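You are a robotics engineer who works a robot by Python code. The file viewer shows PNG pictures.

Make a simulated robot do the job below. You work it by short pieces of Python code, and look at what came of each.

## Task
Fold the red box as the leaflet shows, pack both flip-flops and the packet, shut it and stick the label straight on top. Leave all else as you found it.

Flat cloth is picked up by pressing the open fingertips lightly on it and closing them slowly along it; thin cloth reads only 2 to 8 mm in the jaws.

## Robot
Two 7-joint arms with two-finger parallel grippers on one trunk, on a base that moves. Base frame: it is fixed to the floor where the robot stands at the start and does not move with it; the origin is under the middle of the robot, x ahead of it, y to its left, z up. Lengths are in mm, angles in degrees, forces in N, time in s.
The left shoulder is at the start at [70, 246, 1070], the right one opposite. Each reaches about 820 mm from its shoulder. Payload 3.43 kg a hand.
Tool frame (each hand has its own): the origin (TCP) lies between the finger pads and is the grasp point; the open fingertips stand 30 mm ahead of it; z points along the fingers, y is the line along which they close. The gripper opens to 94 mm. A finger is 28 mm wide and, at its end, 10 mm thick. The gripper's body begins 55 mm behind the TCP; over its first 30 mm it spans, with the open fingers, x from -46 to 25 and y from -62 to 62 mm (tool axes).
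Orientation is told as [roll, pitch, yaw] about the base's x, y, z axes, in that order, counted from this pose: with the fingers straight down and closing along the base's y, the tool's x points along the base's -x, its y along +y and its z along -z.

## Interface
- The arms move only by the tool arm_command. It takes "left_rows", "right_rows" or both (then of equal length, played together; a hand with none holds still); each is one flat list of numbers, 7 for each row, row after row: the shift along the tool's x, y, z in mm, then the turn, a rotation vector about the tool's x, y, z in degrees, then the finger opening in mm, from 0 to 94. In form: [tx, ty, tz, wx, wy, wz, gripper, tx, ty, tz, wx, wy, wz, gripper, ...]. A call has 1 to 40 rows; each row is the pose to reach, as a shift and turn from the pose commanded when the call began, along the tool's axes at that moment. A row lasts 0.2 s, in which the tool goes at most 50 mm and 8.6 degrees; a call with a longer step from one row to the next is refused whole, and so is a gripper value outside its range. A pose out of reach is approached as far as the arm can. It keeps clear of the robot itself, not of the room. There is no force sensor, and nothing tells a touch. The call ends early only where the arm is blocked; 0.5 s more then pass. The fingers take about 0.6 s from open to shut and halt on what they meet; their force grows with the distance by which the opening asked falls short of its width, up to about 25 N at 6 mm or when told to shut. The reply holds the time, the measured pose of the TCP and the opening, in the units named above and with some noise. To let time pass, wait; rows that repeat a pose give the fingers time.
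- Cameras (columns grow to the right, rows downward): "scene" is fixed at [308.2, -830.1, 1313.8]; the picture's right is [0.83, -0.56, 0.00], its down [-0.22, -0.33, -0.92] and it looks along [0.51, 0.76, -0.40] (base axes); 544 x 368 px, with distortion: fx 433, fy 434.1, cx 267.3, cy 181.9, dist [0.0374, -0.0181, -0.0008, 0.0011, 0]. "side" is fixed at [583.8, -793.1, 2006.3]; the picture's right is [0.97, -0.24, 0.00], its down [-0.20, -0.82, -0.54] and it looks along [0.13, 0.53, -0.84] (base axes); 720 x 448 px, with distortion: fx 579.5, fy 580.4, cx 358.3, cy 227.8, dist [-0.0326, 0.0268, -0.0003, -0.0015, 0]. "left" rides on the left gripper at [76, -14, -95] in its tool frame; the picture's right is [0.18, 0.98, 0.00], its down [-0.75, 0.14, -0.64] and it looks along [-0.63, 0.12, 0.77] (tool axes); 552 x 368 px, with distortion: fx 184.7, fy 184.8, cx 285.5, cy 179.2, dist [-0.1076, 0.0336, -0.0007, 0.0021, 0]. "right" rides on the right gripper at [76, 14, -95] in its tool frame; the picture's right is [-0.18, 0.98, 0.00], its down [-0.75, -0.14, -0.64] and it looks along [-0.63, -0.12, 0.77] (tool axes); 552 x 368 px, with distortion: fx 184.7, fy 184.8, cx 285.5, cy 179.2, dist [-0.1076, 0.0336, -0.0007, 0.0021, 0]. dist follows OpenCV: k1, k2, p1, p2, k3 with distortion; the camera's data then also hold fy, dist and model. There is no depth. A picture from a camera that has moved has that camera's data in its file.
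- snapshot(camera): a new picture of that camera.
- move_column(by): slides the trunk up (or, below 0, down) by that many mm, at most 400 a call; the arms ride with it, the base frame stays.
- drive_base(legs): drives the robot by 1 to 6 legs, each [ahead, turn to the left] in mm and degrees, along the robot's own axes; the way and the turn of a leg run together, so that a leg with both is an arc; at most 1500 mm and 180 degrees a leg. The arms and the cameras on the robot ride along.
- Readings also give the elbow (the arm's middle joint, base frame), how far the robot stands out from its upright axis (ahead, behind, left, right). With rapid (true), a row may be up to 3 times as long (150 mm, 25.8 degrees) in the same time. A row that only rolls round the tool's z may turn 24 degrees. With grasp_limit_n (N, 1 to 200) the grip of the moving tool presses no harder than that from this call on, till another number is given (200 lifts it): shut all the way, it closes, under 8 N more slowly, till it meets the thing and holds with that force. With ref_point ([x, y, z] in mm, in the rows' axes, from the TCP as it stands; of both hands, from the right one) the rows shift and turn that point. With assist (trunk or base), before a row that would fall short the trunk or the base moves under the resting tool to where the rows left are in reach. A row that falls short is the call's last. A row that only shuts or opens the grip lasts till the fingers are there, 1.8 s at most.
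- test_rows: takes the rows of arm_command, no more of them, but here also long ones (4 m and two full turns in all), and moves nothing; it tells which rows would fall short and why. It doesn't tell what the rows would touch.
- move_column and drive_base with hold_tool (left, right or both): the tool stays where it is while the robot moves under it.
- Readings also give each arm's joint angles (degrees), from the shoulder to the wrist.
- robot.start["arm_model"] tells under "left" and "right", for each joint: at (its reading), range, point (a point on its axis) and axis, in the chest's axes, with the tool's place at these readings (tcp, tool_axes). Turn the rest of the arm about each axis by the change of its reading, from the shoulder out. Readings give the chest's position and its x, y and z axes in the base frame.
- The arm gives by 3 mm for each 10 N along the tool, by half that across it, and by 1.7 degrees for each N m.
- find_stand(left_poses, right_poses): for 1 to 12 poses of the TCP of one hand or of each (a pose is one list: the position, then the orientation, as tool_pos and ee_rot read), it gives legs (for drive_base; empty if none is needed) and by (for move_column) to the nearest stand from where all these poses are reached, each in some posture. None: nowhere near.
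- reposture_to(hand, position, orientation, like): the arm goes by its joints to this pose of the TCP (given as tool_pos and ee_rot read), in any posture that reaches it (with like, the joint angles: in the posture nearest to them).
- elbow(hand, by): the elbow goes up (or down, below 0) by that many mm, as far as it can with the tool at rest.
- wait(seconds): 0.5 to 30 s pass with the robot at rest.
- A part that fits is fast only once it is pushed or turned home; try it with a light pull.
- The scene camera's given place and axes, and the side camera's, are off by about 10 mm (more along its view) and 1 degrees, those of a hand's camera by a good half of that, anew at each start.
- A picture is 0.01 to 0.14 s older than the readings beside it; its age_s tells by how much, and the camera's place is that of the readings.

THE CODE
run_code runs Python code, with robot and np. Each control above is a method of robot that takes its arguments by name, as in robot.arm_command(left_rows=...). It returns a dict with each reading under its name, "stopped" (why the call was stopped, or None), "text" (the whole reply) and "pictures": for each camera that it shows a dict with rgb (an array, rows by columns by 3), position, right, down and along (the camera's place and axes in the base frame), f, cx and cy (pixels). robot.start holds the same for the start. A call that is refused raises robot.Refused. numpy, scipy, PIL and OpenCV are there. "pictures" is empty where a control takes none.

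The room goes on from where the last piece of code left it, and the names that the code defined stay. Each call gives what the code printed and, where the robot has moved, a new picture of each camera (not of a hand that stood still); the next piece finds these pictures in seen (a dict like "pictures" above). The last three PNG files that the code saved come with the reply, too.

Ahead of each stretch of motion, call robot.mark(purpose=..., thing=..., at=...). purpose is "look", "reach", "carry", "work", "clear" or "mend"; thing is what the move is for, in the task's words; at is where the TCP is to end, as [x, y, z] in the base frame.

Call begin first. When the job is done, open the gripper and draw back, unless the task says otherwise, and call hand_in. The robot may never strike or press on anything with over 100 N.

Request:
begin()

```text
The code runs in /workdir/runs/start0.
time_s: 0.0
left_tool_pos: [500.2, 304.0, 1050.0]
left_ee_rot: [-0.1, -0.1, 0.0]
left_gripper_width: 93.9
left_joint angles: [162.5, -1.5, -10.3, 95.2, 27.7, -80.2, 11.6]
left_elbow: [188.2, 242.8, 1338.4]
right_tool_pos: [343.4, -104.4, 963.2]
right_ee_rot: [-0.1, 0.0, 0.0]
right_gripper_width: 93.9
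right_joint angles: [167.7, 15.9, 35.1, 130.3, -9.7, -60.1, 66.0]
right_elbow: [153.7, -307.2, 1339.9]
trunk travel left (down, up): [-650.0, 190.0]
robot x, y, heading: [1.7, 0.5, 0.1]
stands out: [548.0, 272.0, 366.0, 379.0]
chest position: [0.1, -1.3, 1069.4]
chest axes: [[1.0, 0.0, -0.0001], [0.0, 1.0, 0.0], [0.0001, 0.0, 1.0]]
at 0 s; pictures: scene, right, left, side
```

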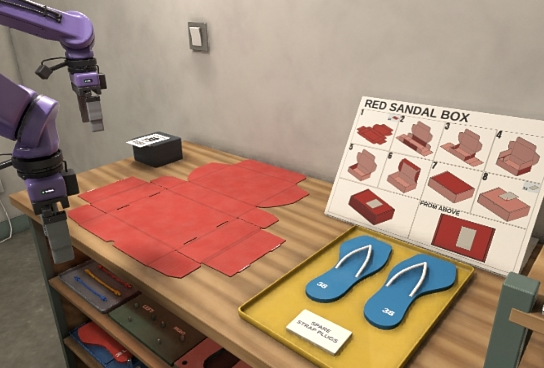

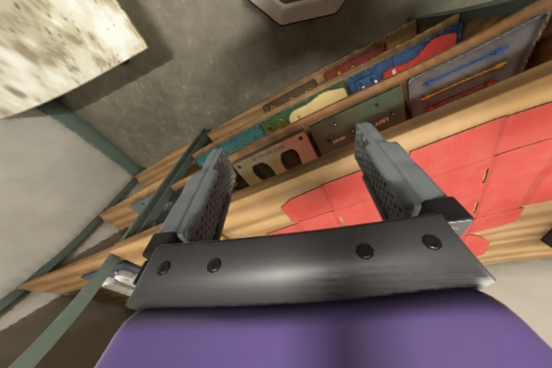

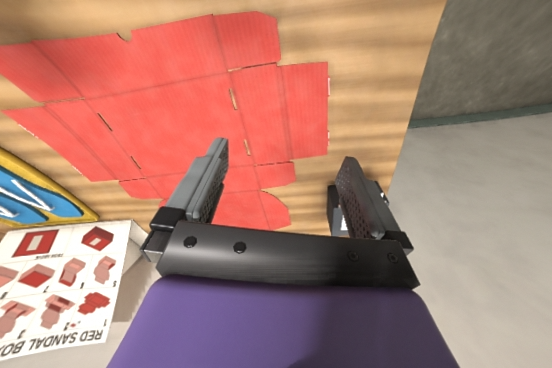

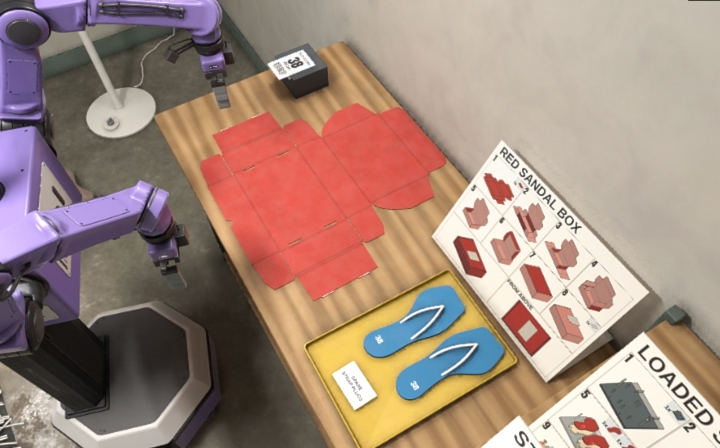

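```python
import cv2, json, os
from PIL import Image
S=robot.start
print(S.keys())
print(S['text'])
for k,p in S['pictures'].items():
    print(k,{a:(np.round(b,4).tolist() if a!='rgb' and not isinstance(b,str) else (b.shape if a=='rgb' else b)) for a,b in p.items()})
print(json.dumps(S['arm_model'],default=lambda x:np.array(x).tolist()))
def crop(p,box,s,name):
    im=Image.fromarray(p['rgb']).crop(box)
    im=im.resize((int(im.width*s),int(im.height*s)),Image.LANCZOS)
    im.save(name)
P=S['pictures']
crop(P['scene'],(315,85,544,285),5,'a.png')
crop(P['side'],(420,130,660,390),4,'b.png')
crop(P['side'],(180,30,470,320),4,'c.png')
```

```text
dict_keys(['stopped', 'text', 'time_s', 'left_tool_pos', 'left_ee_rot', 'left_gripper_width', 'left_joint angles', 'left_elbow', 'right_tool_pos', 'right_ee_rot', 'right_gripper_width', 'right_joint angles', 'right_elbow', 'trunk travel left (down, up)', 'robot x, y, heading', 'stands out', 'chest position', 'chest axes', 'pictures', 'arm_model'])
time_s: 0.0
left_tool_pos: [500.2, 304.0, 1050.0]
left_ee_rot: [-0.1, -0.1, 0.0]
left_gripper_width: 93.9
left_joint angles: [162.5, -1.5, -10.3, 95.2, 27.7, -80.2, 11.6]
left_elbow: [188.2, 242.8, 1338.4]
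right_tool_pos: [343.4, -104.4, 963.2]
right_ee_rot: [-0.1, 0.0, 0.0]
right_gripper_width: 93.9
right_joint angles: [167.7, 15.9, 35.1, 130.3, -9.7, -60.1, 66.0]
right_elbow: [153.7, -307.2, 1339.9]
trunk travel left (down, up): [-650.0, 190.0]
robot x, y, heading: [1.7, 0.5, 0.1]
stands out: [548.0, 272.0, 366.0, 379.0]
chest position: [0.1, -1.3, 1069.4]
chest axes: [[1.0, 0.0, -0.0001], [0.0, 1.0, 0.0], [0.0001, 0.0, 1.0]]
scene {'position': [308.2, -830.1, 1313.8], 'right': [0.831, -0.5563, 0.0], 'down': [-0.221, -0.33, -0.9177], 'along': [0.5105, 0.7626, -0.3972], 'f': 433.0, 'cx': 267.3, 'cy': 181.9, 'fy': 434.1, 'dist': [0.0374, -0.0181, -0.0008, 0.0011, 0.0], 'model': 'radial', 'age_s': 0.027, 'rgb': (368, 544, 3)}
right {'position': [266.8, -89.8, 1057.5], 'right': [0.1826, 0.9832, 0.0003], 'down': [0.7537, -0.1401, 0.6422], 'along': [0.6315, -0.117, -0.7666], 'f': 184.7, 'cx': 285.5, 'cy': 179.2, 'fy': 184.8, 'dist': [-0.1076, 0.0336, -0.0007, 0.0021, 0.0], 'model': 'radial', 'age_s': 0.021, 'rgb': (368, 552, 3)}
left {'position': [424.3, 289.5, 1143.1], 'right': [-0.1838, 0.9829, -0.0004], 'down': [0.7536, 0.1412, 0.6419], 'along': [0.631, 0.1176, -0.7669], 'f': 184.7, 'cx': 285.5, 'cy': 179.2, 'fy': 184.8, 'dist': [-0.1076, 0.0336, -0.0007, 0.0021, 0.0], 'model': 'radial', 'age_s': 0.027, 'rgb': (368, 552, 3)}
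side {'position': [583.8, -793.1, 2006.3], 'right': [0.9718, -0.2359, 0.0], 'down': [-0.1984, -0.8172, -0.5411], 'along': [0.1276, 0.5258, -0.8409], 'f': 579.5, 'cx': 358.3, 'cy': 227.8, 'fy': 580.4, 'dist': [-0.0326, 0.0268, -0.0003, -0.0015, 0.0], 'model': 'radial', 'age_s': 0.047, 'rgb': (448, 720, 3)}
{"left": {"at": [162.54, -1.51, -10.3, 95.21, 27.73, -80.25, 11.62], "range": [[-66.0, 170.0], [-23.0, 147.0], [-147.0, 147.0], [2.0, 144.0], [-164.0, 164.0], [-164.0, 164.0], [-172.0, 172.0]], "point": [[69.9, 177.0, 0.1], [69.9, 246.2, 0.1], [95.9, 244.0, 82.9], [184.6, 243.9, 267.6], [293.2, 262.9, 254.7], [500.0, 304.0, 169.2], [500.0, 304.0, 114.2]], "axis": [[0.0, -1.0, 0.0], [-0.954, 0.0, 0.2999], [-0.2998, 0.0263, -0.9536], [-0.1628, 0.9835, 0.0783], [-0.9089, -0.1804, 0.3759], [-0.1752, -0.8481, 0.5], [-0.0014, 0.0, 1.0]], "slides": [false, false, false, false, false, false, false], "tcp": [500.2, 303.9, -20.8], "tool_axes": [[-1.0, 0.0001, -0.0014], [0.0001, 1.0, -0.0001], [0.0014, 0.0, -1.0]]}, "right": {"at": [167.72, 15.86, 35.07, 130.31, -9.73, -60.07, 66.02], "range": [[-66.0, 170.0], [-23.0, 147.0], [-147.0, 147.0], [2.0, 144.0], [-164.0, 164.0], [-164.0, 164.0], [-172.0, 172.0]], "point": [[69.9, -177.1, 0.1], [69.9, -246.3, 0.1], [87.6, -270.1, 81.7], [153.8, -309.1, 271.6], [228.3, -240.6, 225.7], [342.7, -104.5, 83.8], [342.7, -104.5, 28.8]], "axis": [[0.0, -1.0, 0.0], [0.9771, 0.0, -0.2126], [0.2046, -0.2733, 0.9399], [-0.5138, 0.7873, 0.3407], [0.503, 0.5983, -0.6238], [0.7919, -0.3509, -0.4998], [0.0006, 0.0003, -1.0]], "slides": [false, false, false, false, false, false, false], "tcp": [342.8, -104.5, -106.2], "tool_axes": [[-1.0, -0.0011, -0.0006], [-0.0011, 1.0, 0.0003], [0.0006, 0.0003, -1.0]]}}
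at 0 s; pictures: a.png, b.png, c.png
```

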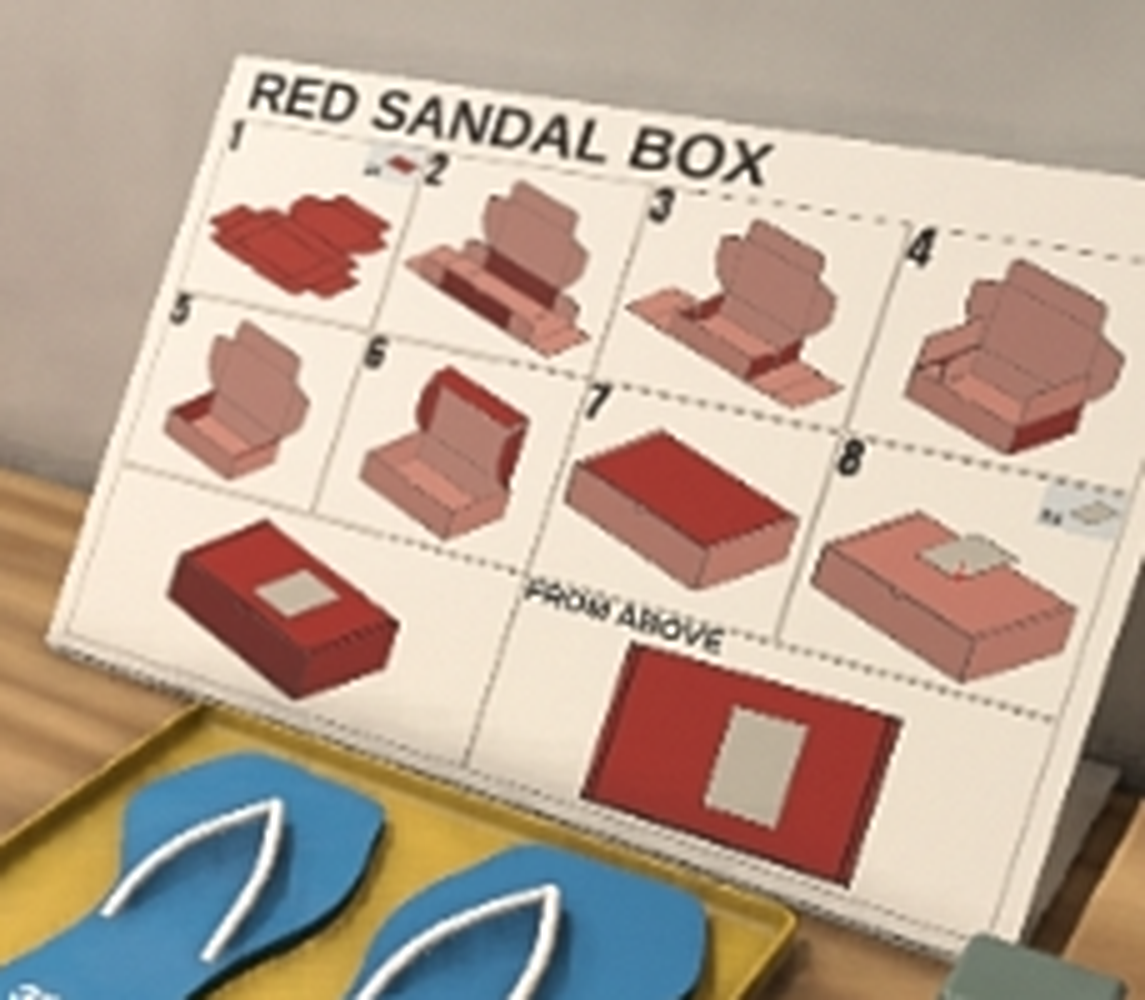

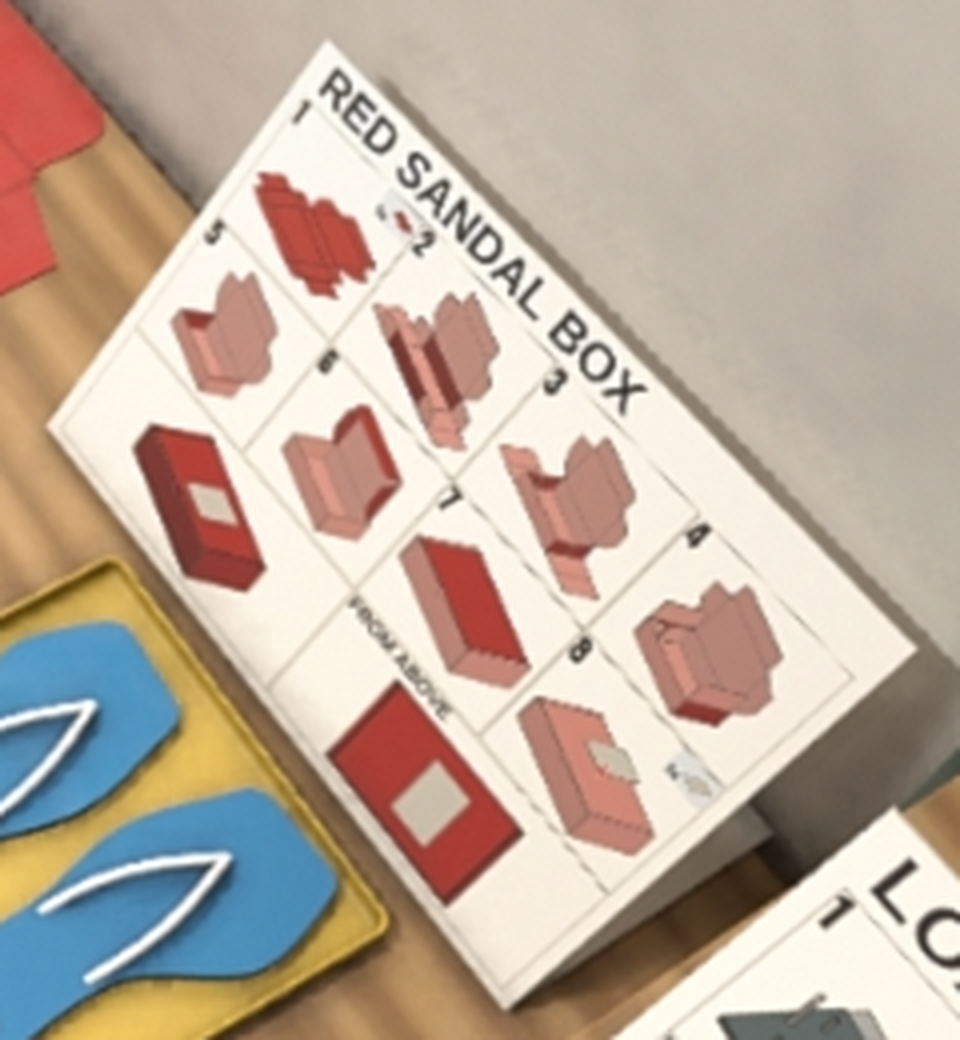

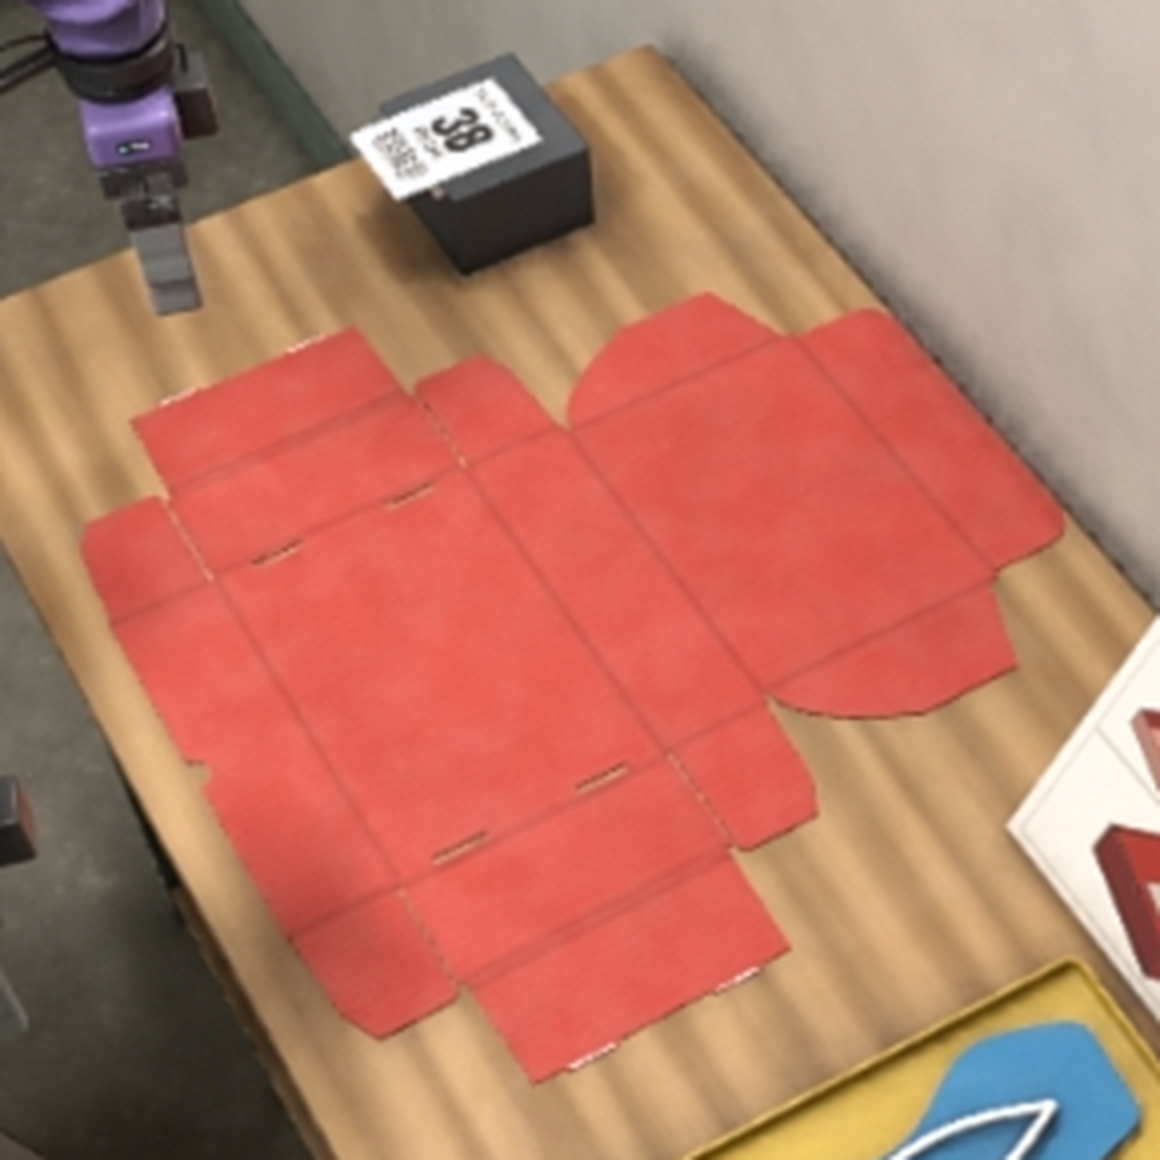

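```python
def avg(cam,n=6):
    ps=[robot.snapshot(camera=cam)['pictures'][cam] for i in range(n)]
    p=dict(ps[-1]); p['rgb']=np.clip(np.mean([q['rgb'].astype(float) for q in ps],0),0,255).astype(np.uint8)
    for k in ['position','right','down','along']:
        p[k]=np.mean([q[k] for q in ps],0)
    return p
A0={c:avg(c) for c in ['scene','side','left','right']}
def gridcrop(p,box,s,name,step=10,pts=None):
    x0,y0,x1,y1=box
    im=p['rgb'][y0:y1,x0:x1]
    im=cv2.resize(im,None,fx=s,fy=s,interpolation=cv2.INTER_CUBIC).copy()
    if step:
      for x in range((x0//step+1)*step,x1,step):
        X=int((x-x0+0.5)*s); cv2.line(im,(X,0),(X,6),(255,255,0),1)
        if x%(2*step)==0: cv2.putText(im,str(x),(X-12,18),0,0.4,(255,255,0),1)
      for y in range((y0//step+1)*step,y1,step):
        Y=int((y-y0+0.5)*s); cv2.line(im,(0,Y),(6,Y),(255,255,0),1)
        if y%(2*step)==0: cv2.putText(im,str(y),(8,Y+4),0,0.4,(255,255,0),1)
    if pts is not None:
        for u,v in pts:
            cv2.circle(im,(int(round((u-x0+0.5)*s)),int(round((v-y0+0.5)*s))),3,(0,255,0),1)
    Image.fromarray(im).save(name)
gridcrop(A0['scene'],(50,120,330,290),5,'a.png')
gridcrop(A0['left'],(0,0,400,240),3,'b.png')
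gridcrop(A0['right'],(250,80,552,280),4,'c.png')
```

```text
at 0 s; pictures: a.png, b.png, c.png
```

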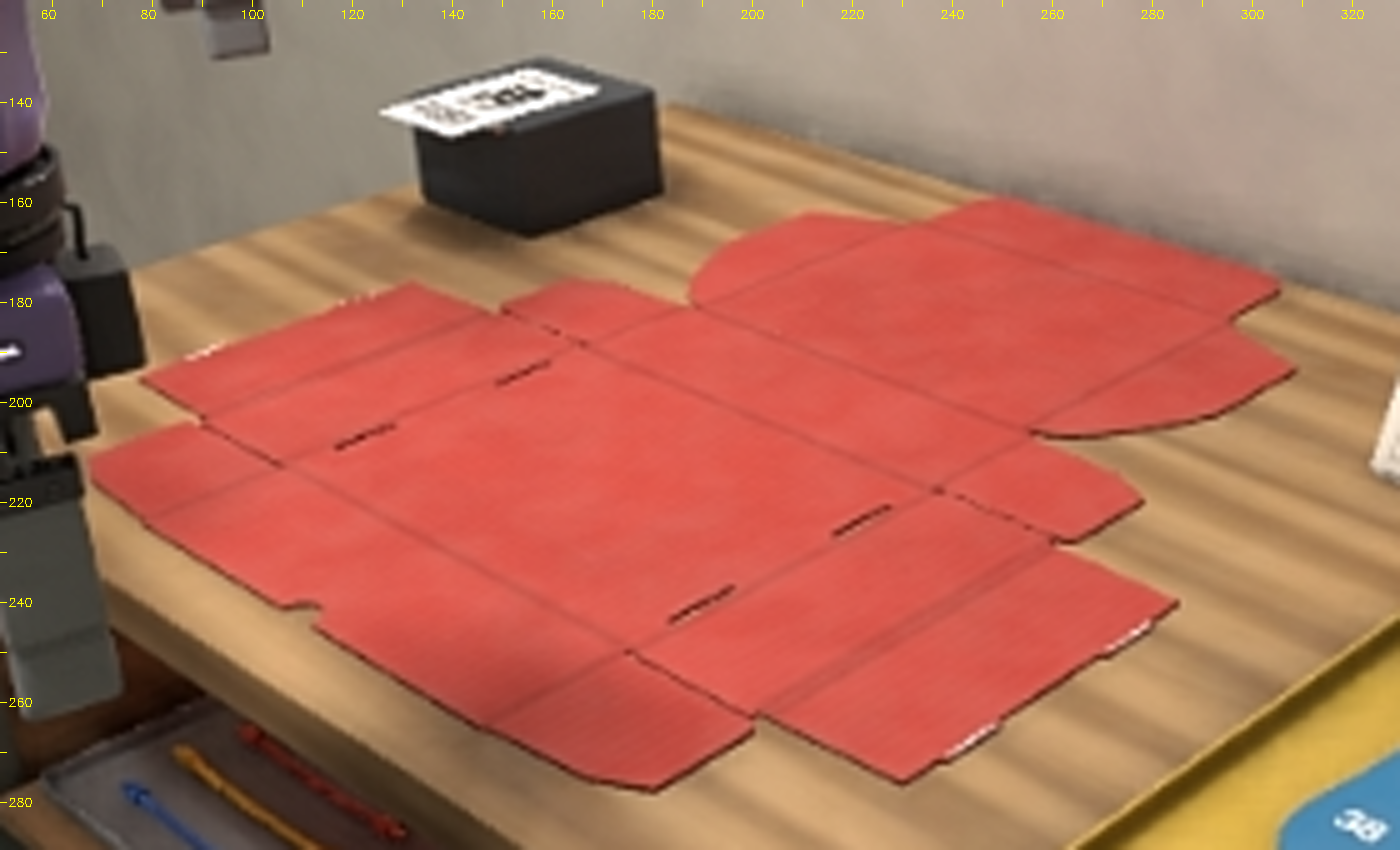

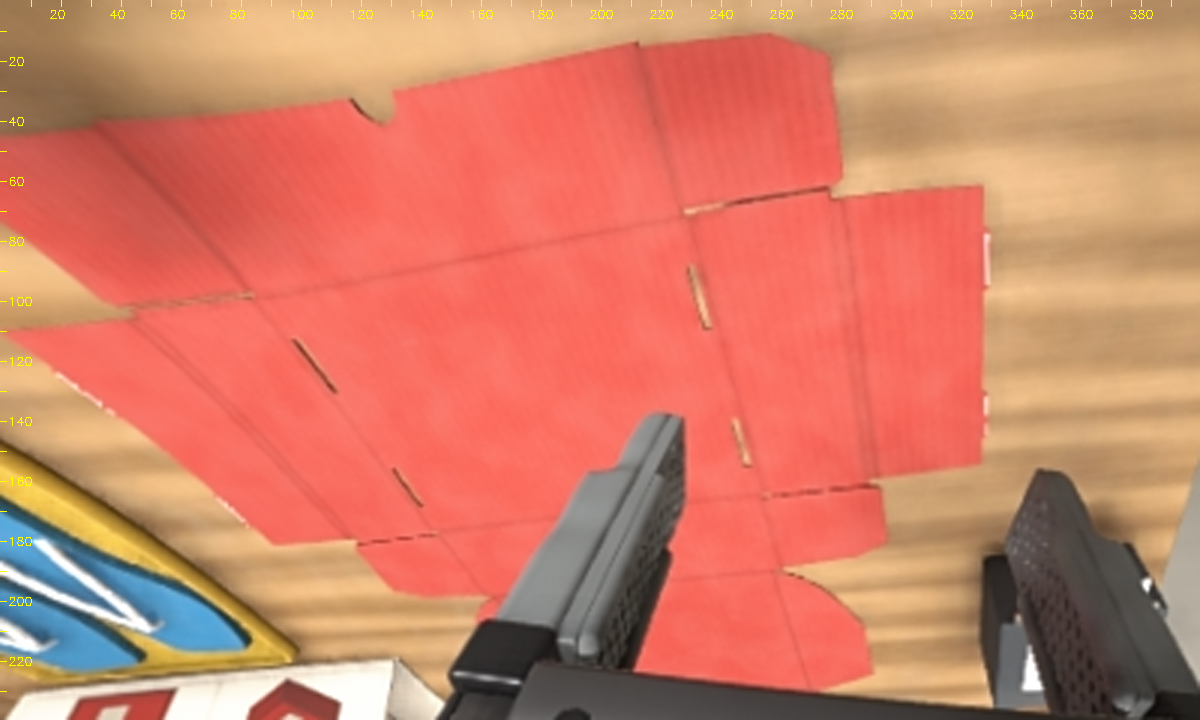

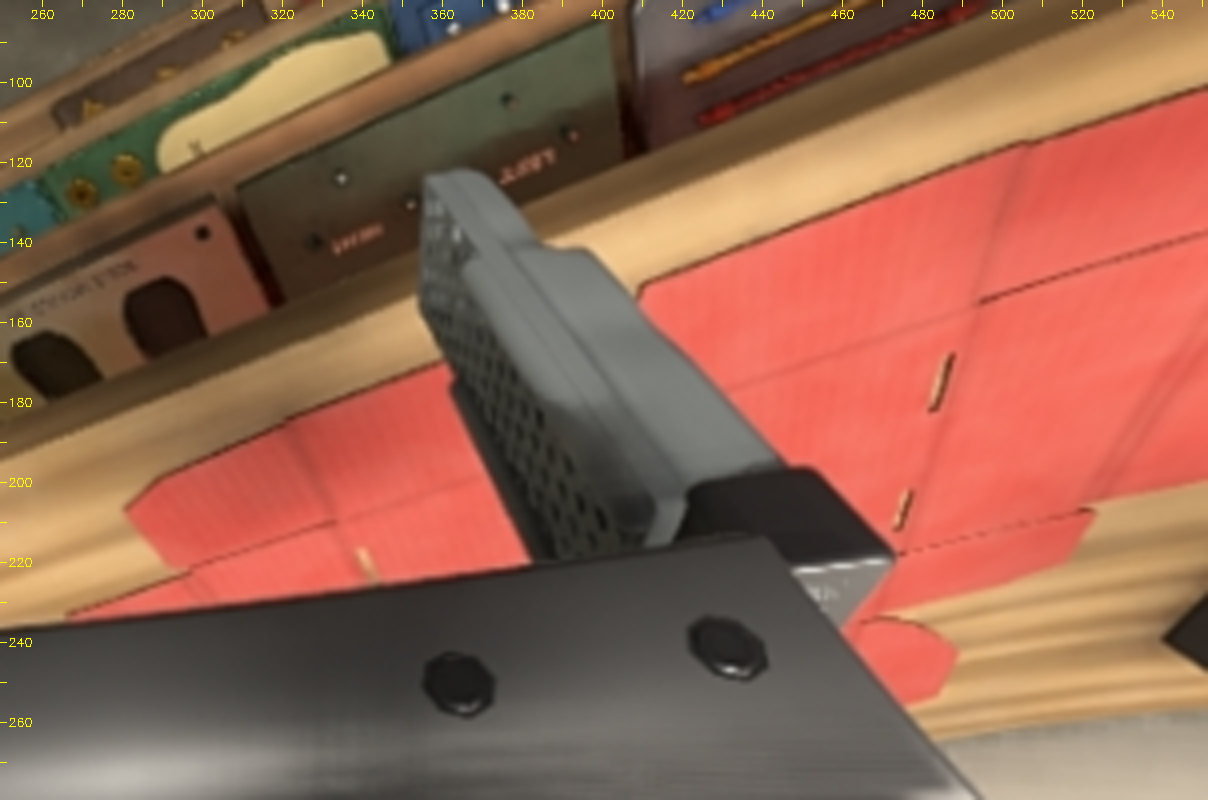

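```python
gridcrop(A0['side'],(190,90,460,310),5,'a.png')
gridcrop(A0['side'],(290,255,530,448),5,'b.png')
gridcrop(A0['side'],(140,20,360,140),6,'c.png')
from scipy.spatial.transform import Rotation as Rot
from scipy.optimize import least_squares
def camRt(p):
    R=np.array([p['right'],p['down'],p['along']],float)
    U,_,Vt=np.linalg.svd(R); R=U@Vt
    return R,np.array(p['position'],float)
def K(p): return np.array([[p['f'],0,p['cx']],[0,p['fy'],p['cy']],[0,0,1.]])
def proj(p,X):
    R,c=camRt(p); X=np.atleast_2d(np.array(X,float))
    Y=(X-c)@R.T
    x=Y[:,0]/Y[:,2]; y=Y[:,1]/Y[:,2]; r2=x*x+y*y
    k1,k2,p1,p2,k3=p['dist']
    d=1+k1*r2+k2*r2*r2+k3*r2**3
    xd=x*d+2*p1*x*y+p2*(r2+2*x*x); yd=y*d+p1*(r2+2*y*y)+2*p2*x*y
    return np.stack([p['f']*xd+p['cx'],p['fy']*yd+p['cy']],1)
def ray(p,uv):
    R,c=camRt(p)
    n=cv2.undistortPointsIter(np.array(uv,float).reshape(-1,1,2),K(p),np.array(p['dist'],float),None,None,(3,100,1e-9)).reshape(-1,2)
    d=np.c_[n,np.ones(len(n))]@R
    return c,d/np.linalg.norm(d,axis=1,keepdims=True)
def onz(p,uv,z):
    c,d=ray(p,uv); t=(z-c[2])/d[:,2]
    return c+d*t[:,None]
def tri(obs):
    A=np.zeros((3,3));b=np.zeros(3);L=[]
    for p,uv in obs:
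        c,d=ray(p,uv); d=d[0]; M=np.eye(3)-np.outer(d,d); A+=M;b+=M@c;L.append((M,c))
    X=np.linalg.solve(A,b)
    return X,[round(float(np.linalg.norm(M@(X-c))),1) for M,c in L]
```

```text
at 0 s; pictures: a.png, b.png, c.png
```

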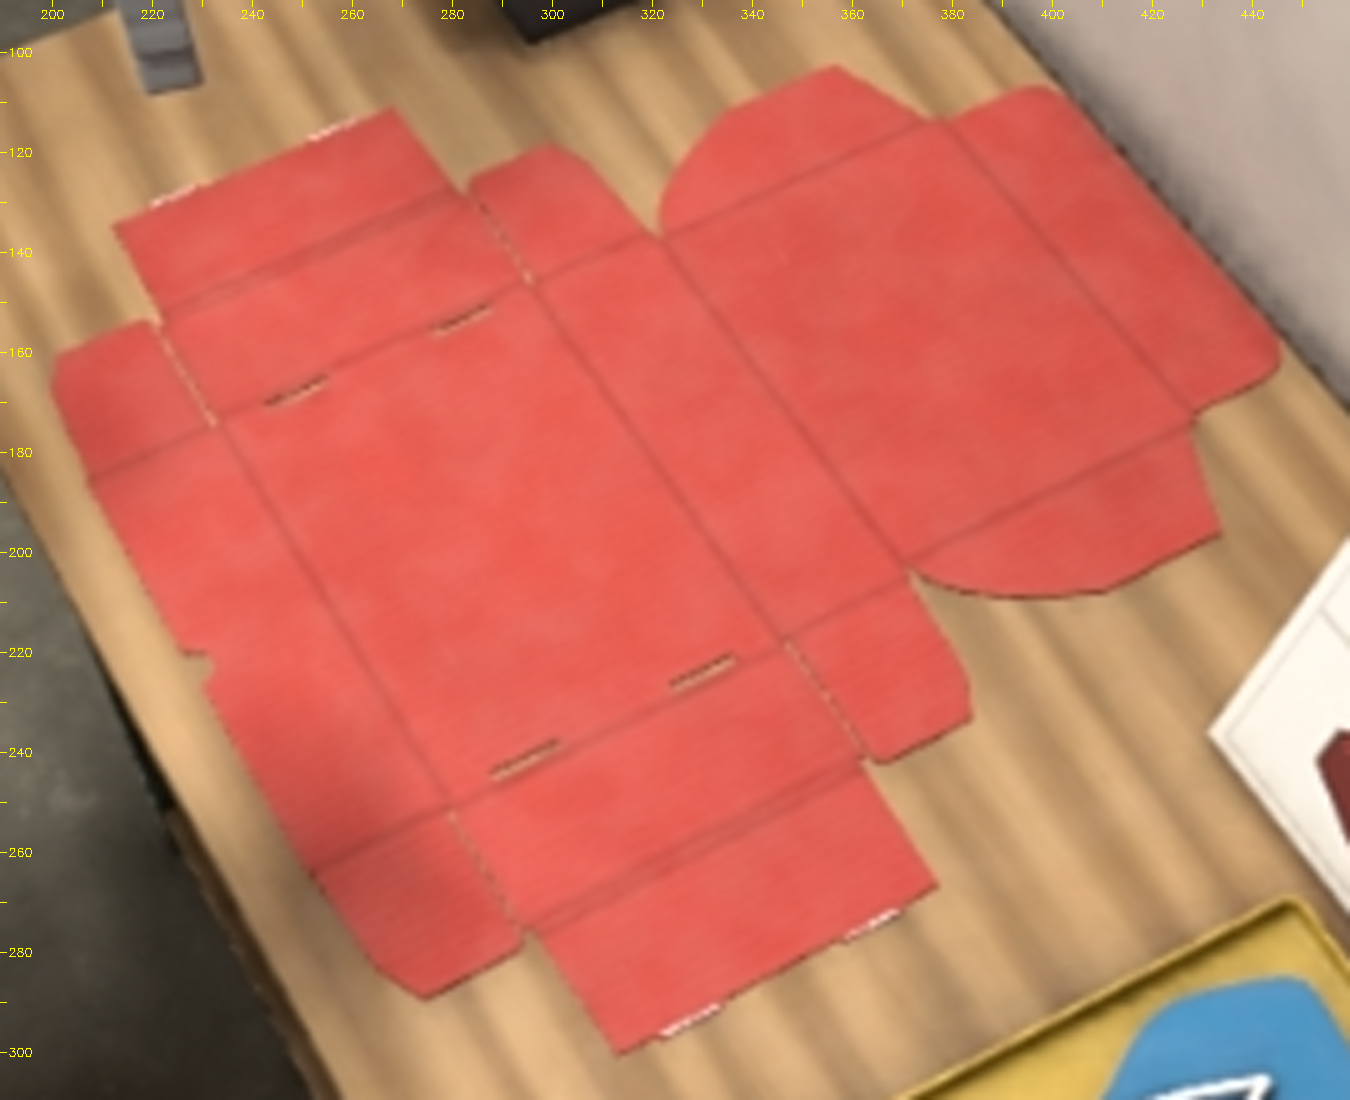

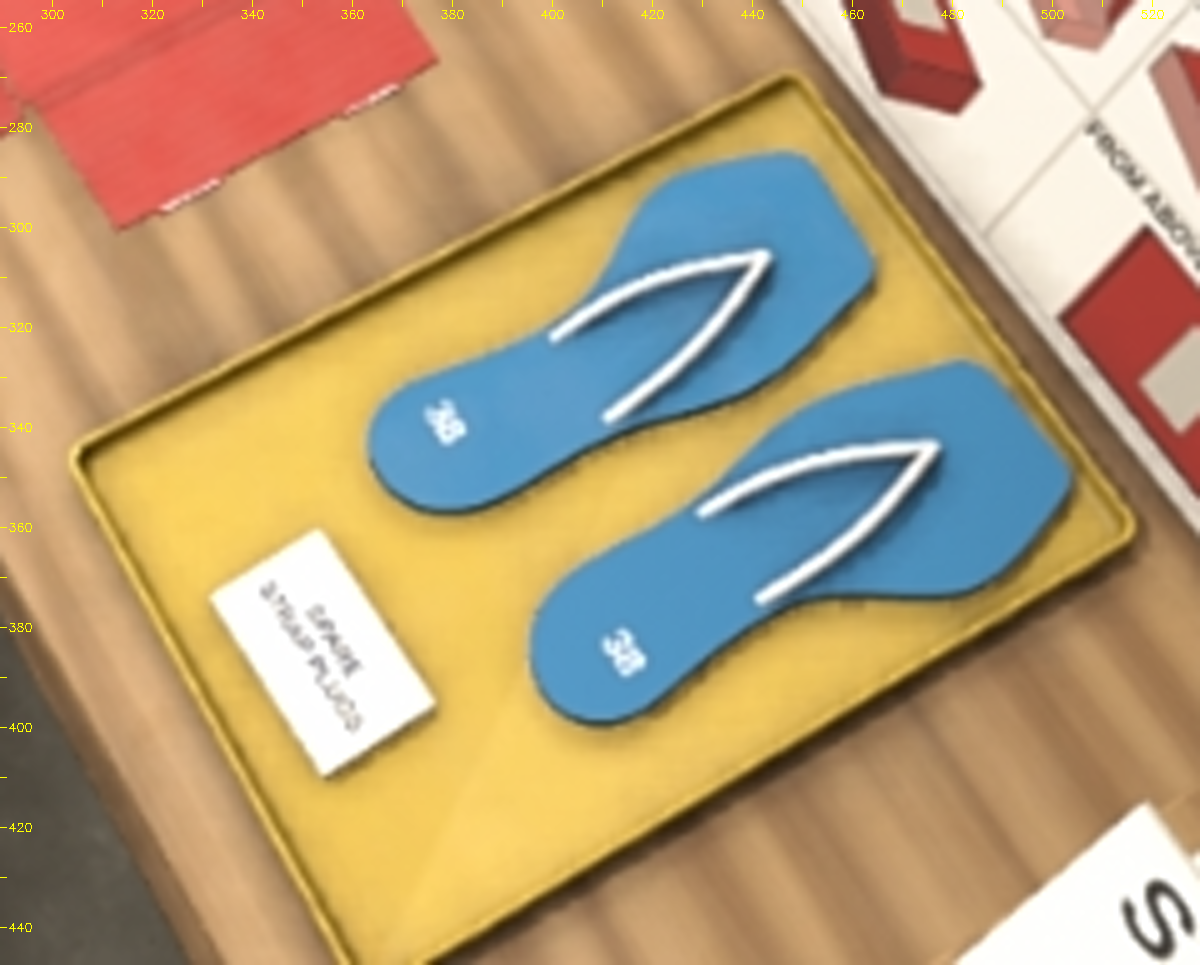

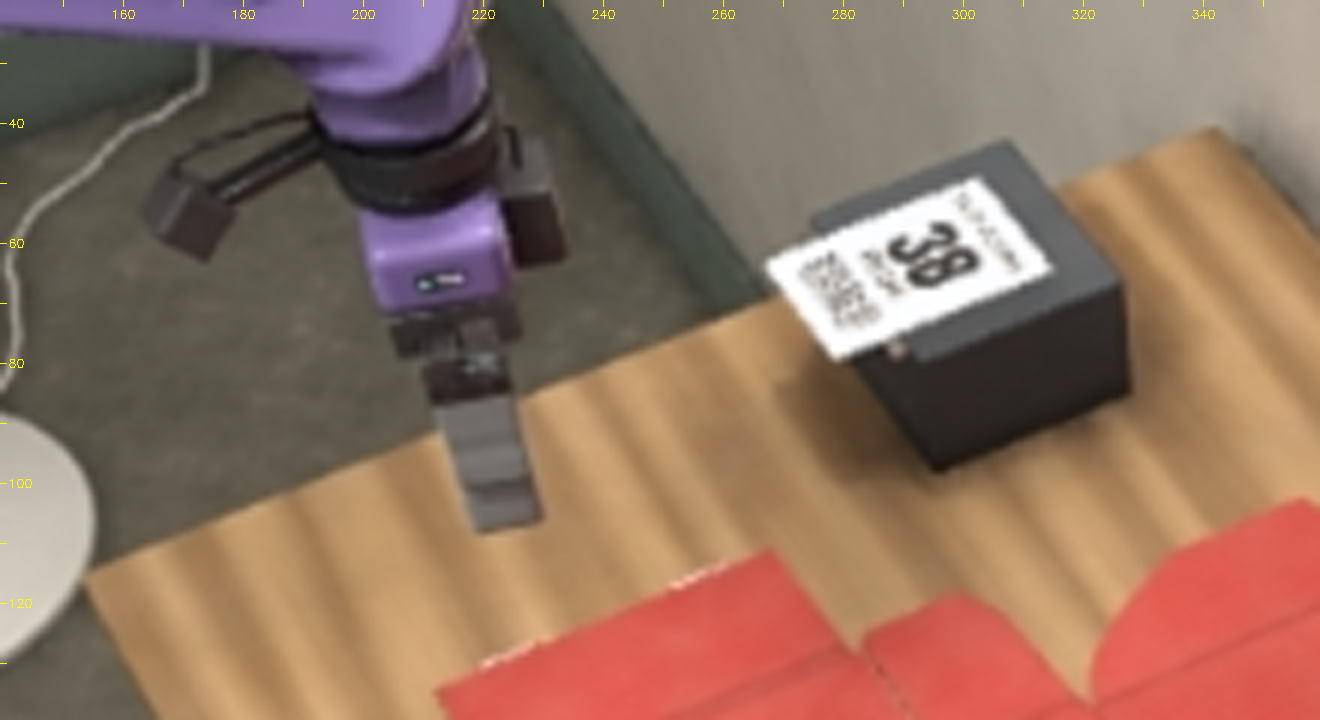

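```python
CR={'side':(190,90,5),'scene':(50,120,5),'left':(0,0,3),'right':(250,80,4)}
def px(cam,XY,cr=None):
    x0,y0,s=cr or CR[cam]; return np.array([XY[0]/s+x0-0.5,XY[1]/s+y0-0.5])
raw={
'LIf':dict(side=(113,226),scene=(139,379),left=(983,186)),
'LIb':dict(side=(393,106),scene=(414,282),left=(982,462)),
'RIf':dict(side=(619,1055),scene=(904,782)),
'RIb':dict(side=(938,885),scene=(1180,602),left=(275,545)),
'sLF':dict(side=(296,391),scene=(364,437),left=(699,297),right=(942,382)),
'sLB':dict(side=(463,319),scene=(523,373),left=(741,443),right=(903,510)),
'sRF':dict(side=(525,760),scene=(702,604),left=(314,365)),
'sRB':dict(side=(702,672),scene=(862,520),left=(408,487)),
'FL':dict(side=(217,426),scene=(284,466),left=(686,214),right=(980,302)),
'FR':dict(side=(452,808),scene=(627,651),left=(254,296),right=(335,522)),
'BL':dict(side=(533,284),scene=(587,345),left=(763,496),right=(897,555)),
'BR':dict(side=(785,640),scene=(936,489),left=(438,535)),
'wL':dict(side=(835,65),scene=(808,213),left=(873,673),right=(938,695)),
'wR':dict(side=(1222,535),scene=(1297,370)),
'ftL':dict(side=(90,484),scene=(145,523),left=(637,43),right=(1026,142)),
'ftR':dict(side=(312,873),scene=(485,727),left=(97,122),right=(286,421)),
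'eFR':dict(side=(426,998),scene=(655,790),right=(124,510)),
'hL':dict(side=(660,238),scene=(693,306),left=(779,570)),
'hR':dict(side=(911,568),scene=(1030,431)),
}
OB={n:{c:px(c,v) for c,v in d.items()} for n,d in raw.items()}
for n,d in OB.items():
    X,e=tri([(A0[c],uv) for c,uv in d.items()]); print(n,np.round(X,1),e)
gridcrop(A0['scene'],(20,40,130,280),5,'a.png')
gridcrop(A0['side'],(120,190,230,300),8,'b.png')
im=np.vstack([A0['left']['rgb'][110:260,130:440],A0['right']['rgb'][110:260,130:440]])
Image.fromarray(cv2.resize(im,None,fx=4,fy=4,interpolation=cv2.INTER_CUBIC)).save('c.png')
```

```text
LIf [457.  355.3 805.6] [11.6, 19.0, 10.3]
LIb [623.9 410.  803.2] [14.0, 20.7, 9.5]
RIf [ 623.  -225.6  830.5] [5.4, 5.4]
RIb [ 794.5 -160.4  812.3] [11.8, 9.5, 5.4]
sLF [535.3 217.1 809.7] [10.7, 20.6, 2.9, 19.7]
sLB [631.  247.  808.2] [12.1, 20.7, 2.4, 19.0]
sRF [616.2 -47.2 813.1] [10.2, 10.3, 3.8]
sRB [711.1 -16.8 811.6] [11.2, 11.3, 4.3]
FL [491.5 207.7 809. ] [12.9, 21.6, 2.0, 21.5]
FR [575.3 -56.7 809.3] [10.5, 11.3, 3.7, 11.3]
BL [674.  264.5 807.3] [14.1, 21.6, 1.5, 18.8]
BR [756.6  -7.3 811.2] [12.6, 11.3, 5.0]
wL [874.6 388.6 804.5] [15.0, 23.3, 1.0, 18.9]
wR [972.4 -21.1 832.5] [8.7, 8.7]
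ftL [421.  183.7 810.1] [11.6, 21.2, 2.2, 21.7]
ftR [504.1 -77.  808.3] [9.2, 12.9, 4.7, 11.6]
eFR [ 547.2 -156.3  806.9] [9.2, 10.1, 4.9]
hL [751.4 276.1 804.7] [14.1, 16.2, 6.8]
hR [817.1  -2.6 831.8] [8.3, 8.3]
at 0 s; pictures: a.png, b.png, c.png
```

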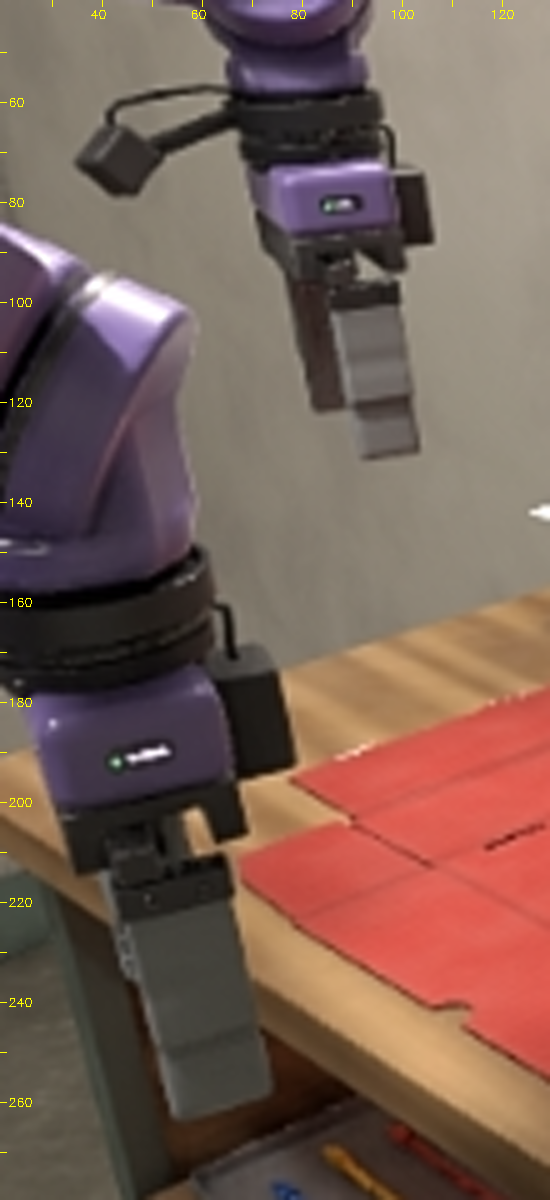

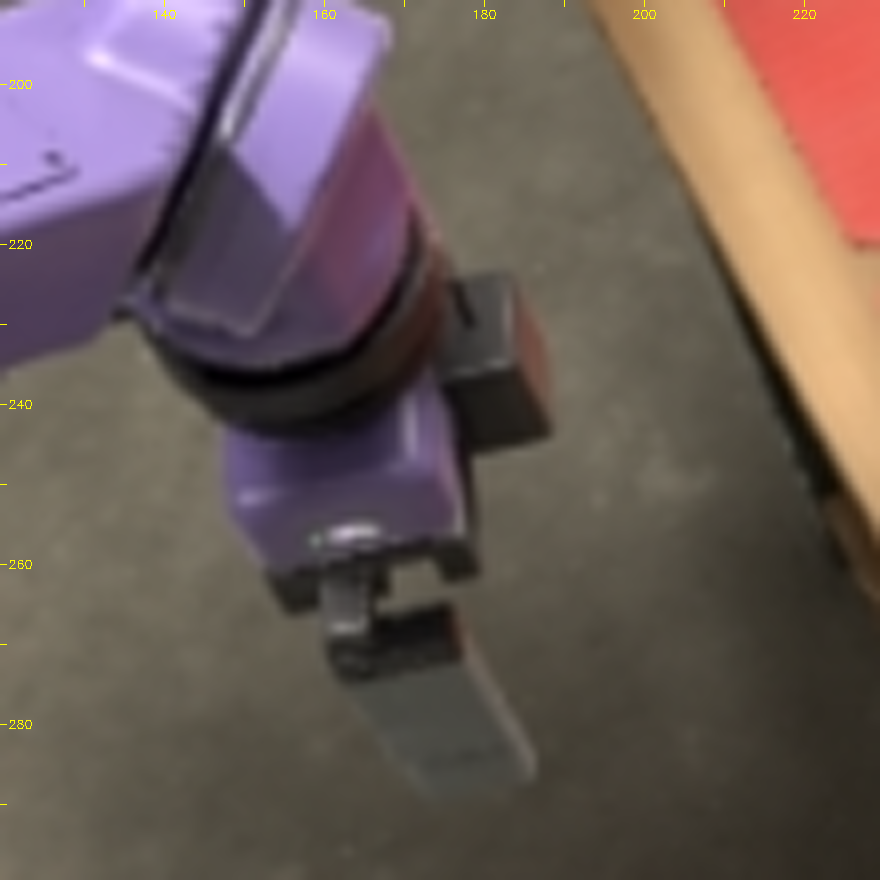

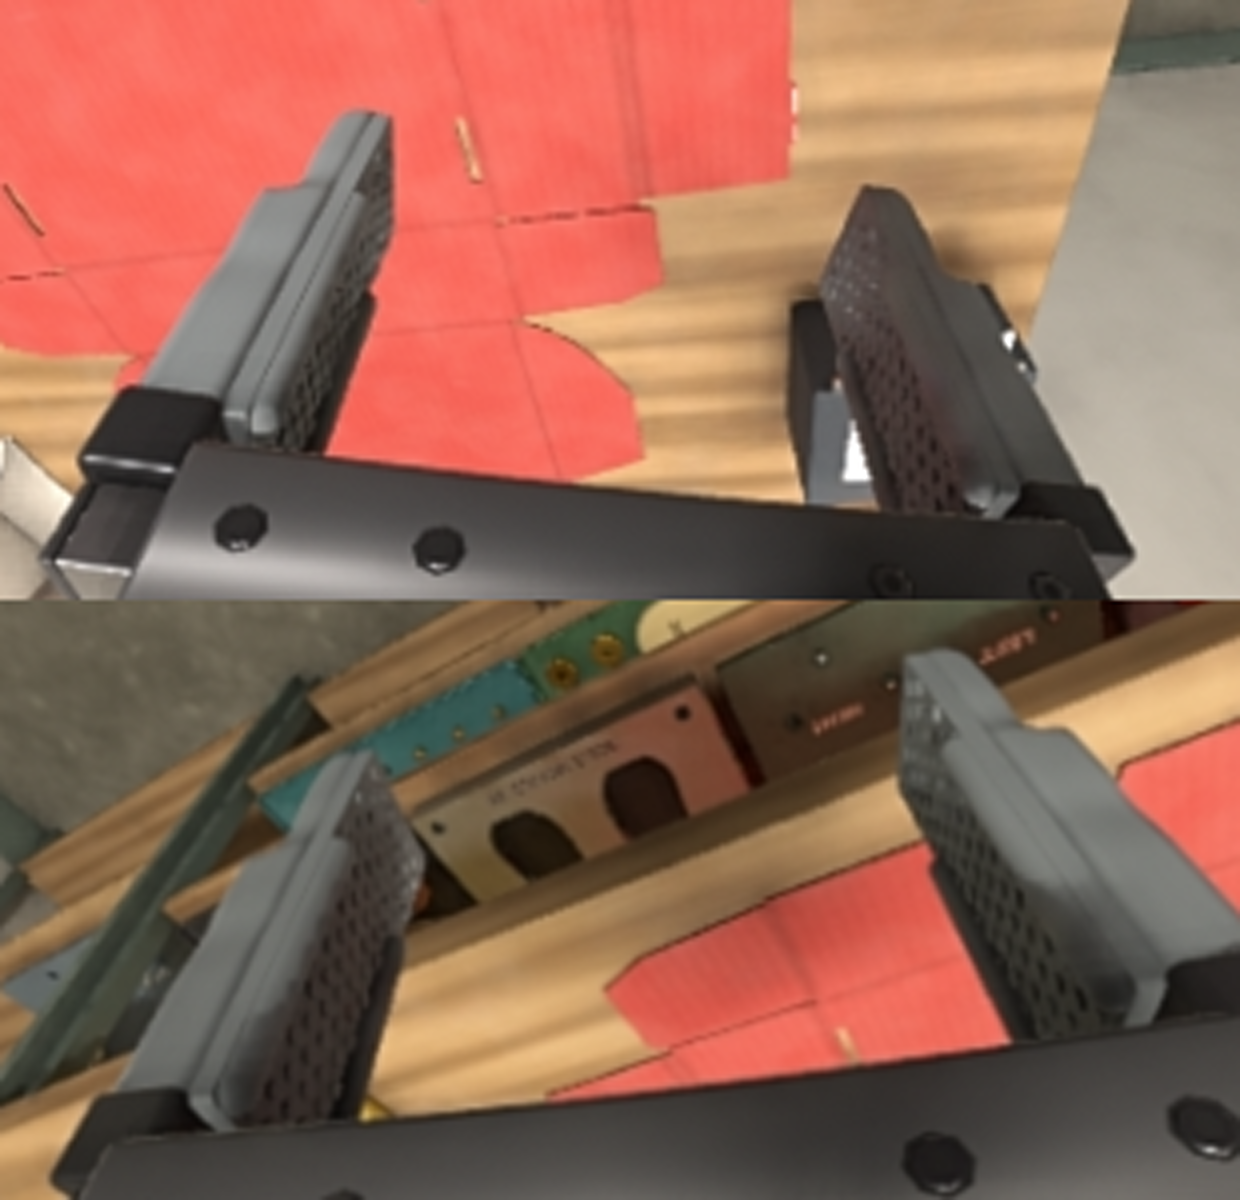

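```python
R0=np.diag([-1.,1,-1])
def Rof(rpy): return Rot.from_euler('xyz',rpy,degrees=True).as_matrix()@R0
def rpyof(R): return Rot.from_matrix(R@R0).as_euler('xyz',degrees=True)
def toolpose(r,h): return np.array(r[h+'_tool_pos'],float),Rof(r[h+'_ee_rot'])
TP={h:toolpose(S,h) for h in ['left','right']}
def T(h,v): return TP[h][0]+TP[h][1]@np.array(v,float)
KN=[('scene',px(0,(360,460),(20,40,5)),T('left',(14,-57,30))),('scene',px(0,(419,453),(20,40,5)),T('left',(-14,-57,30))),
('scene',px(0,(175,1119),(20,40,5)),T('right',(14,-57,30))),('scene',px(0,(273,1095),(20,40,5)),T('right',(-14,-57,30))),
('side',px(0,(476,533),(140,20,6)),T('left',(14,-57,30))),('side',px(0,(543,521),(140,20,6)),T('left',(-14,-57,30))),
('side',px(0,(432,801),(120,190,8)),T('right',(14,-57,30))),('side',px(0,(538,779),(120,190,8)),T('right',(-14,-57,30))),
('left',px(0,(391,116),(130,110,4)),T('left',(14,-47,30))),('left',px(0,(395,235),(130,110,4)),T('left',(-14,-47,30))),
('left',px(0,(864,186),(130,110,4)),T('left',(14,47,30))),('left',px(0,(820,290),(130,110,4)),T('left',(-14,47,30))),
('right',px(0,(373,150),(130,110,4)),T('right',(14,-47,30))),('right',px(0,(424,265),(130,110,4)),T('right',(-14,-47,30))),
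('right',px(0,(903,55),(130,110,4)),T('right',(14,47,30))),('right',px(0,(899,190),(130,110,4)),T('right',(-14,47,30))),
]
for c,uv,X in KN: print(c,np.round(uv,1),np.round(proj(A0[c],X)[0]-uv,1))
cams=['scene','side','left','right']
def adj(p,d):
    # d: translation (camera axes), rotvec deg (camera axes)
    R,c=camRt(p); q=dict(p)
    q['position']=c+R.T@d[:3]
    R2=Rot.from_rotvec(np.radians(d[3:6])).as_matrix()@R
    q['right'],q['down'],q['along']=R2
    return q
names=list(OB)
def unpack(v):
    D={c:v[6*i:6*i+6] for i,c in enumerate(cams)}
    z=v[24]; Pn={n:np.r_[v[25+2*i:27+2*i],z] for i,n in enumerate(names)}
    return D,z,Pn
def res(v):
    D,z,Pn=unpack(v); C={c:adj(A0[c],D[c]) for c in cams}; r=[]
    for n in names:
        for c,uv in OB[n].items(): r+=list((proj(C[c],Pn[n])[0]-uv)/0.4)
    for c,uv,X in KN: r+=list((proj(C[c],X)[0]-uv)/(0.7 if c in('scene','side') else 1.5))
    for c in cams:
        s=1 if c in('scene','side') else 0.55
        r+=list(D[c][:3]/(np.array([7,7,14])*s))+list(D[c][3:]/(0.8*s))
    return np.array(r)
v0=np.r_[np.zeros(24),810,np.concatenate([tri([(A0[c],uv) for c,uv in OB[n].items()])[0][:2] for n in names])]
sol=least_squares(res,v0,loss='soft_l1')
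D,zt,Pn=unpack(sol.x)
cov=np.linalg.inv(sol.jac.T@sol.jac)
print('z',zt,np.sqrt(cov[24,24]),np.sqrt(np.diag(cov)[25:29]),sol.cost)
for c in cams: print(c,np.round(D[c],2))
C0={c:adj(A0[c],D[c]) for c in cams}
for n in names: print(n,np.round(Pn[n],1),{c:np.round(proj(C0[c],Pn[n])[0]-uv,1).tolist() for c,uv in OB[n].items()})
for c,uv,X in KN: print(c,np.round(proj(C0[c],X)[0]-uv,1))
```

```text
scene [ 91.5 131.5] [-15.1  -2.8]
scene [103.3 130.1] [-14.5  -3.3]
scene [ 54.5 263.3] [-17.3  -0.8]
scene [ 74.1 258.5] [-17.1  -1.7]
side [218.8 108.3] [-4.8 -6.6]
side [230.  106.3] [-4.1 -6.7]
side [173.5 289.6] [-5.8 -6.5]
side [186.8 286.9] [-5.5 -6.6]
left [227.2 138.5] [ -2.2 -10.8]
left [228.2 168.2] [-2.7 -8.6]
left [345.5 156. ] [ 3.5 -7.5]
left [334.5 182. ] [ 1.9 -5.8]
right [222.8 147. ] [-0.2  1.5]
right [235.5 175.8] [-0.5  0.2]
right [355.2 123.2] [-9.9  4.4]
right [354.2 157. ] [-9.4  2.4]
z 819.6842254473233 0.9364548958875485 [0.94909271 1.08523709 1.3569723  1.4384392 ] 26.735645906066445
scene [-2.03 -2.73 -0.95  0.09  1.6  -0.37]
side [ 0.59 -7.14 -3.58 -0.22  0.45 -0.3 ]
left [ 0.36 -5.71 -9.    0.18  0.1  -0.73]
right [-4.09 -0.81  9.41  0.49 -0.27 -0.27]
LIf [439.1 359.8 819.7] {'side': [0.2, -0.0], 'scene': [0.1, -0.1], 'left': [0.0, -0.1]}
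LIb [602.4 410.8 819.7] {'side': [0.0, 0.2], 'scene': [-0.5, 0.1], 'left': [0.0, 0.4]}
RIf [ 611.7 -200.6  819.7] {'side': [0.1, -0.0], 'scene': [-0.1, 0.0]}
RIb [ 775.3 -150.1  819.7] {'side': [0.3, -0.1], 'scene': [-0.3, -0.2], 'left': [-0.3, 0.0]}
sLF [521.1 216.5 819.7] {'side': [0.2, 0.8], 'scene': [0.2, 0.2], 'left': [0.3, -0.0], 'right': [-0.0, -0.2]}
sLB [614.6 245.2 819.7] {'side': [-0.0, 0.4], 'scene': [0.2, 0.2], 'left': [0.2, 0.1], 'right': [0.1, -0.0]}
sRF [598.5 -36.2 819.7] {'side': [0.3, 0.3], 'scene': [-0.0, 0.6], 'left': [0.6, -0.2]}
sRB [691.9  -6.9 819.7] {'side': [0.1, 0.3], 'scene': [-0.2, 0.3], 'left': [0.3, 0.1]}
FL [478.1 208.4 819.7] {'side': [0.1, -0.7], 'scene': [-0.3, -0.0], 'left': [0.0, -0.1], 'right': [-0.2, 0.1]}
FR [558.7 -52.8 819.7] {'side': [-0.2, -0.1], 'scene': [0.7, 0.1], 'left': [0.0, -0.1], 'right': [0.0, -0.1]}
BL [656.5 262.2 819.7] {'side': [0.2, -0.2], 'scene': [-0.1, 0.1], 'left': [-0.2, 0.1], 'right': [0.1, -0.2]}
BR [736.8   2.1 819.7] {'side': [0.4, 0.1], 'scene': [-0.1, -0.0], 'left': [0.1, -0.4]}
wL [851.4 381.8 819.7] {'side': [-0.5, -0.0], 'scene': [0.1, -0.2], 'left': [0.0, 0.1], 'right': [-0.1, 0.2]}
wR [965.5  11.5 819.7] {'side': [-0.2, 0.0], 'scene': [0.2, -0.2]}
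ftL [408.9 185.1 819.7] {'side': [-0.1, -0.2], 'scene': [-0.0, 0.0], 'left': [-0.2, 0.0], 'right': [0.1, 0.1]}
ftR [488.5 -72.4 819.7] {'side': [-0.1, -0.0], 'scene': [-0.4, -0.1], 'left': [-0.2, 0.3], 'right': [0.1, 0.2]}
eFR [ 530.4 -151.   819.7] {'side': [-0.2, 0.1], 'scene': [0.1, -0.2], 'right': [0.0, 0.0]}
hL [728.5 279.6 819.7] {'side': [-0.5, -0.6], 'scene': [0.2, 0.1], 'left': [-0.3, 0.1]}
hR [807.4  29.8 819.7] {'side': [-0.1, 0.0], 'scene': [0.1, -0.0]}
scene [ 0.  -0.5]
scene [ 0.3 -1. ]
scene [0.4 0.4]
scene [-0.  -0.5]
side [-0.4 -0. ]
side [ 0.2 -0.2]
side [-0.3 -0.2]
side [-0.1 -0.3]
left [ 0.8 -0.1]
left [ 0.4 -0.7]
left [-0.5 -0.1]
left [-0.8 -0.6]
right [-0.2 -0.9]
right [ 0.3 -0.4]
right [-0.5 -0.1]
right [-1.2  0.3]
at 0 s; pictures: none, as the robot has not moved
```

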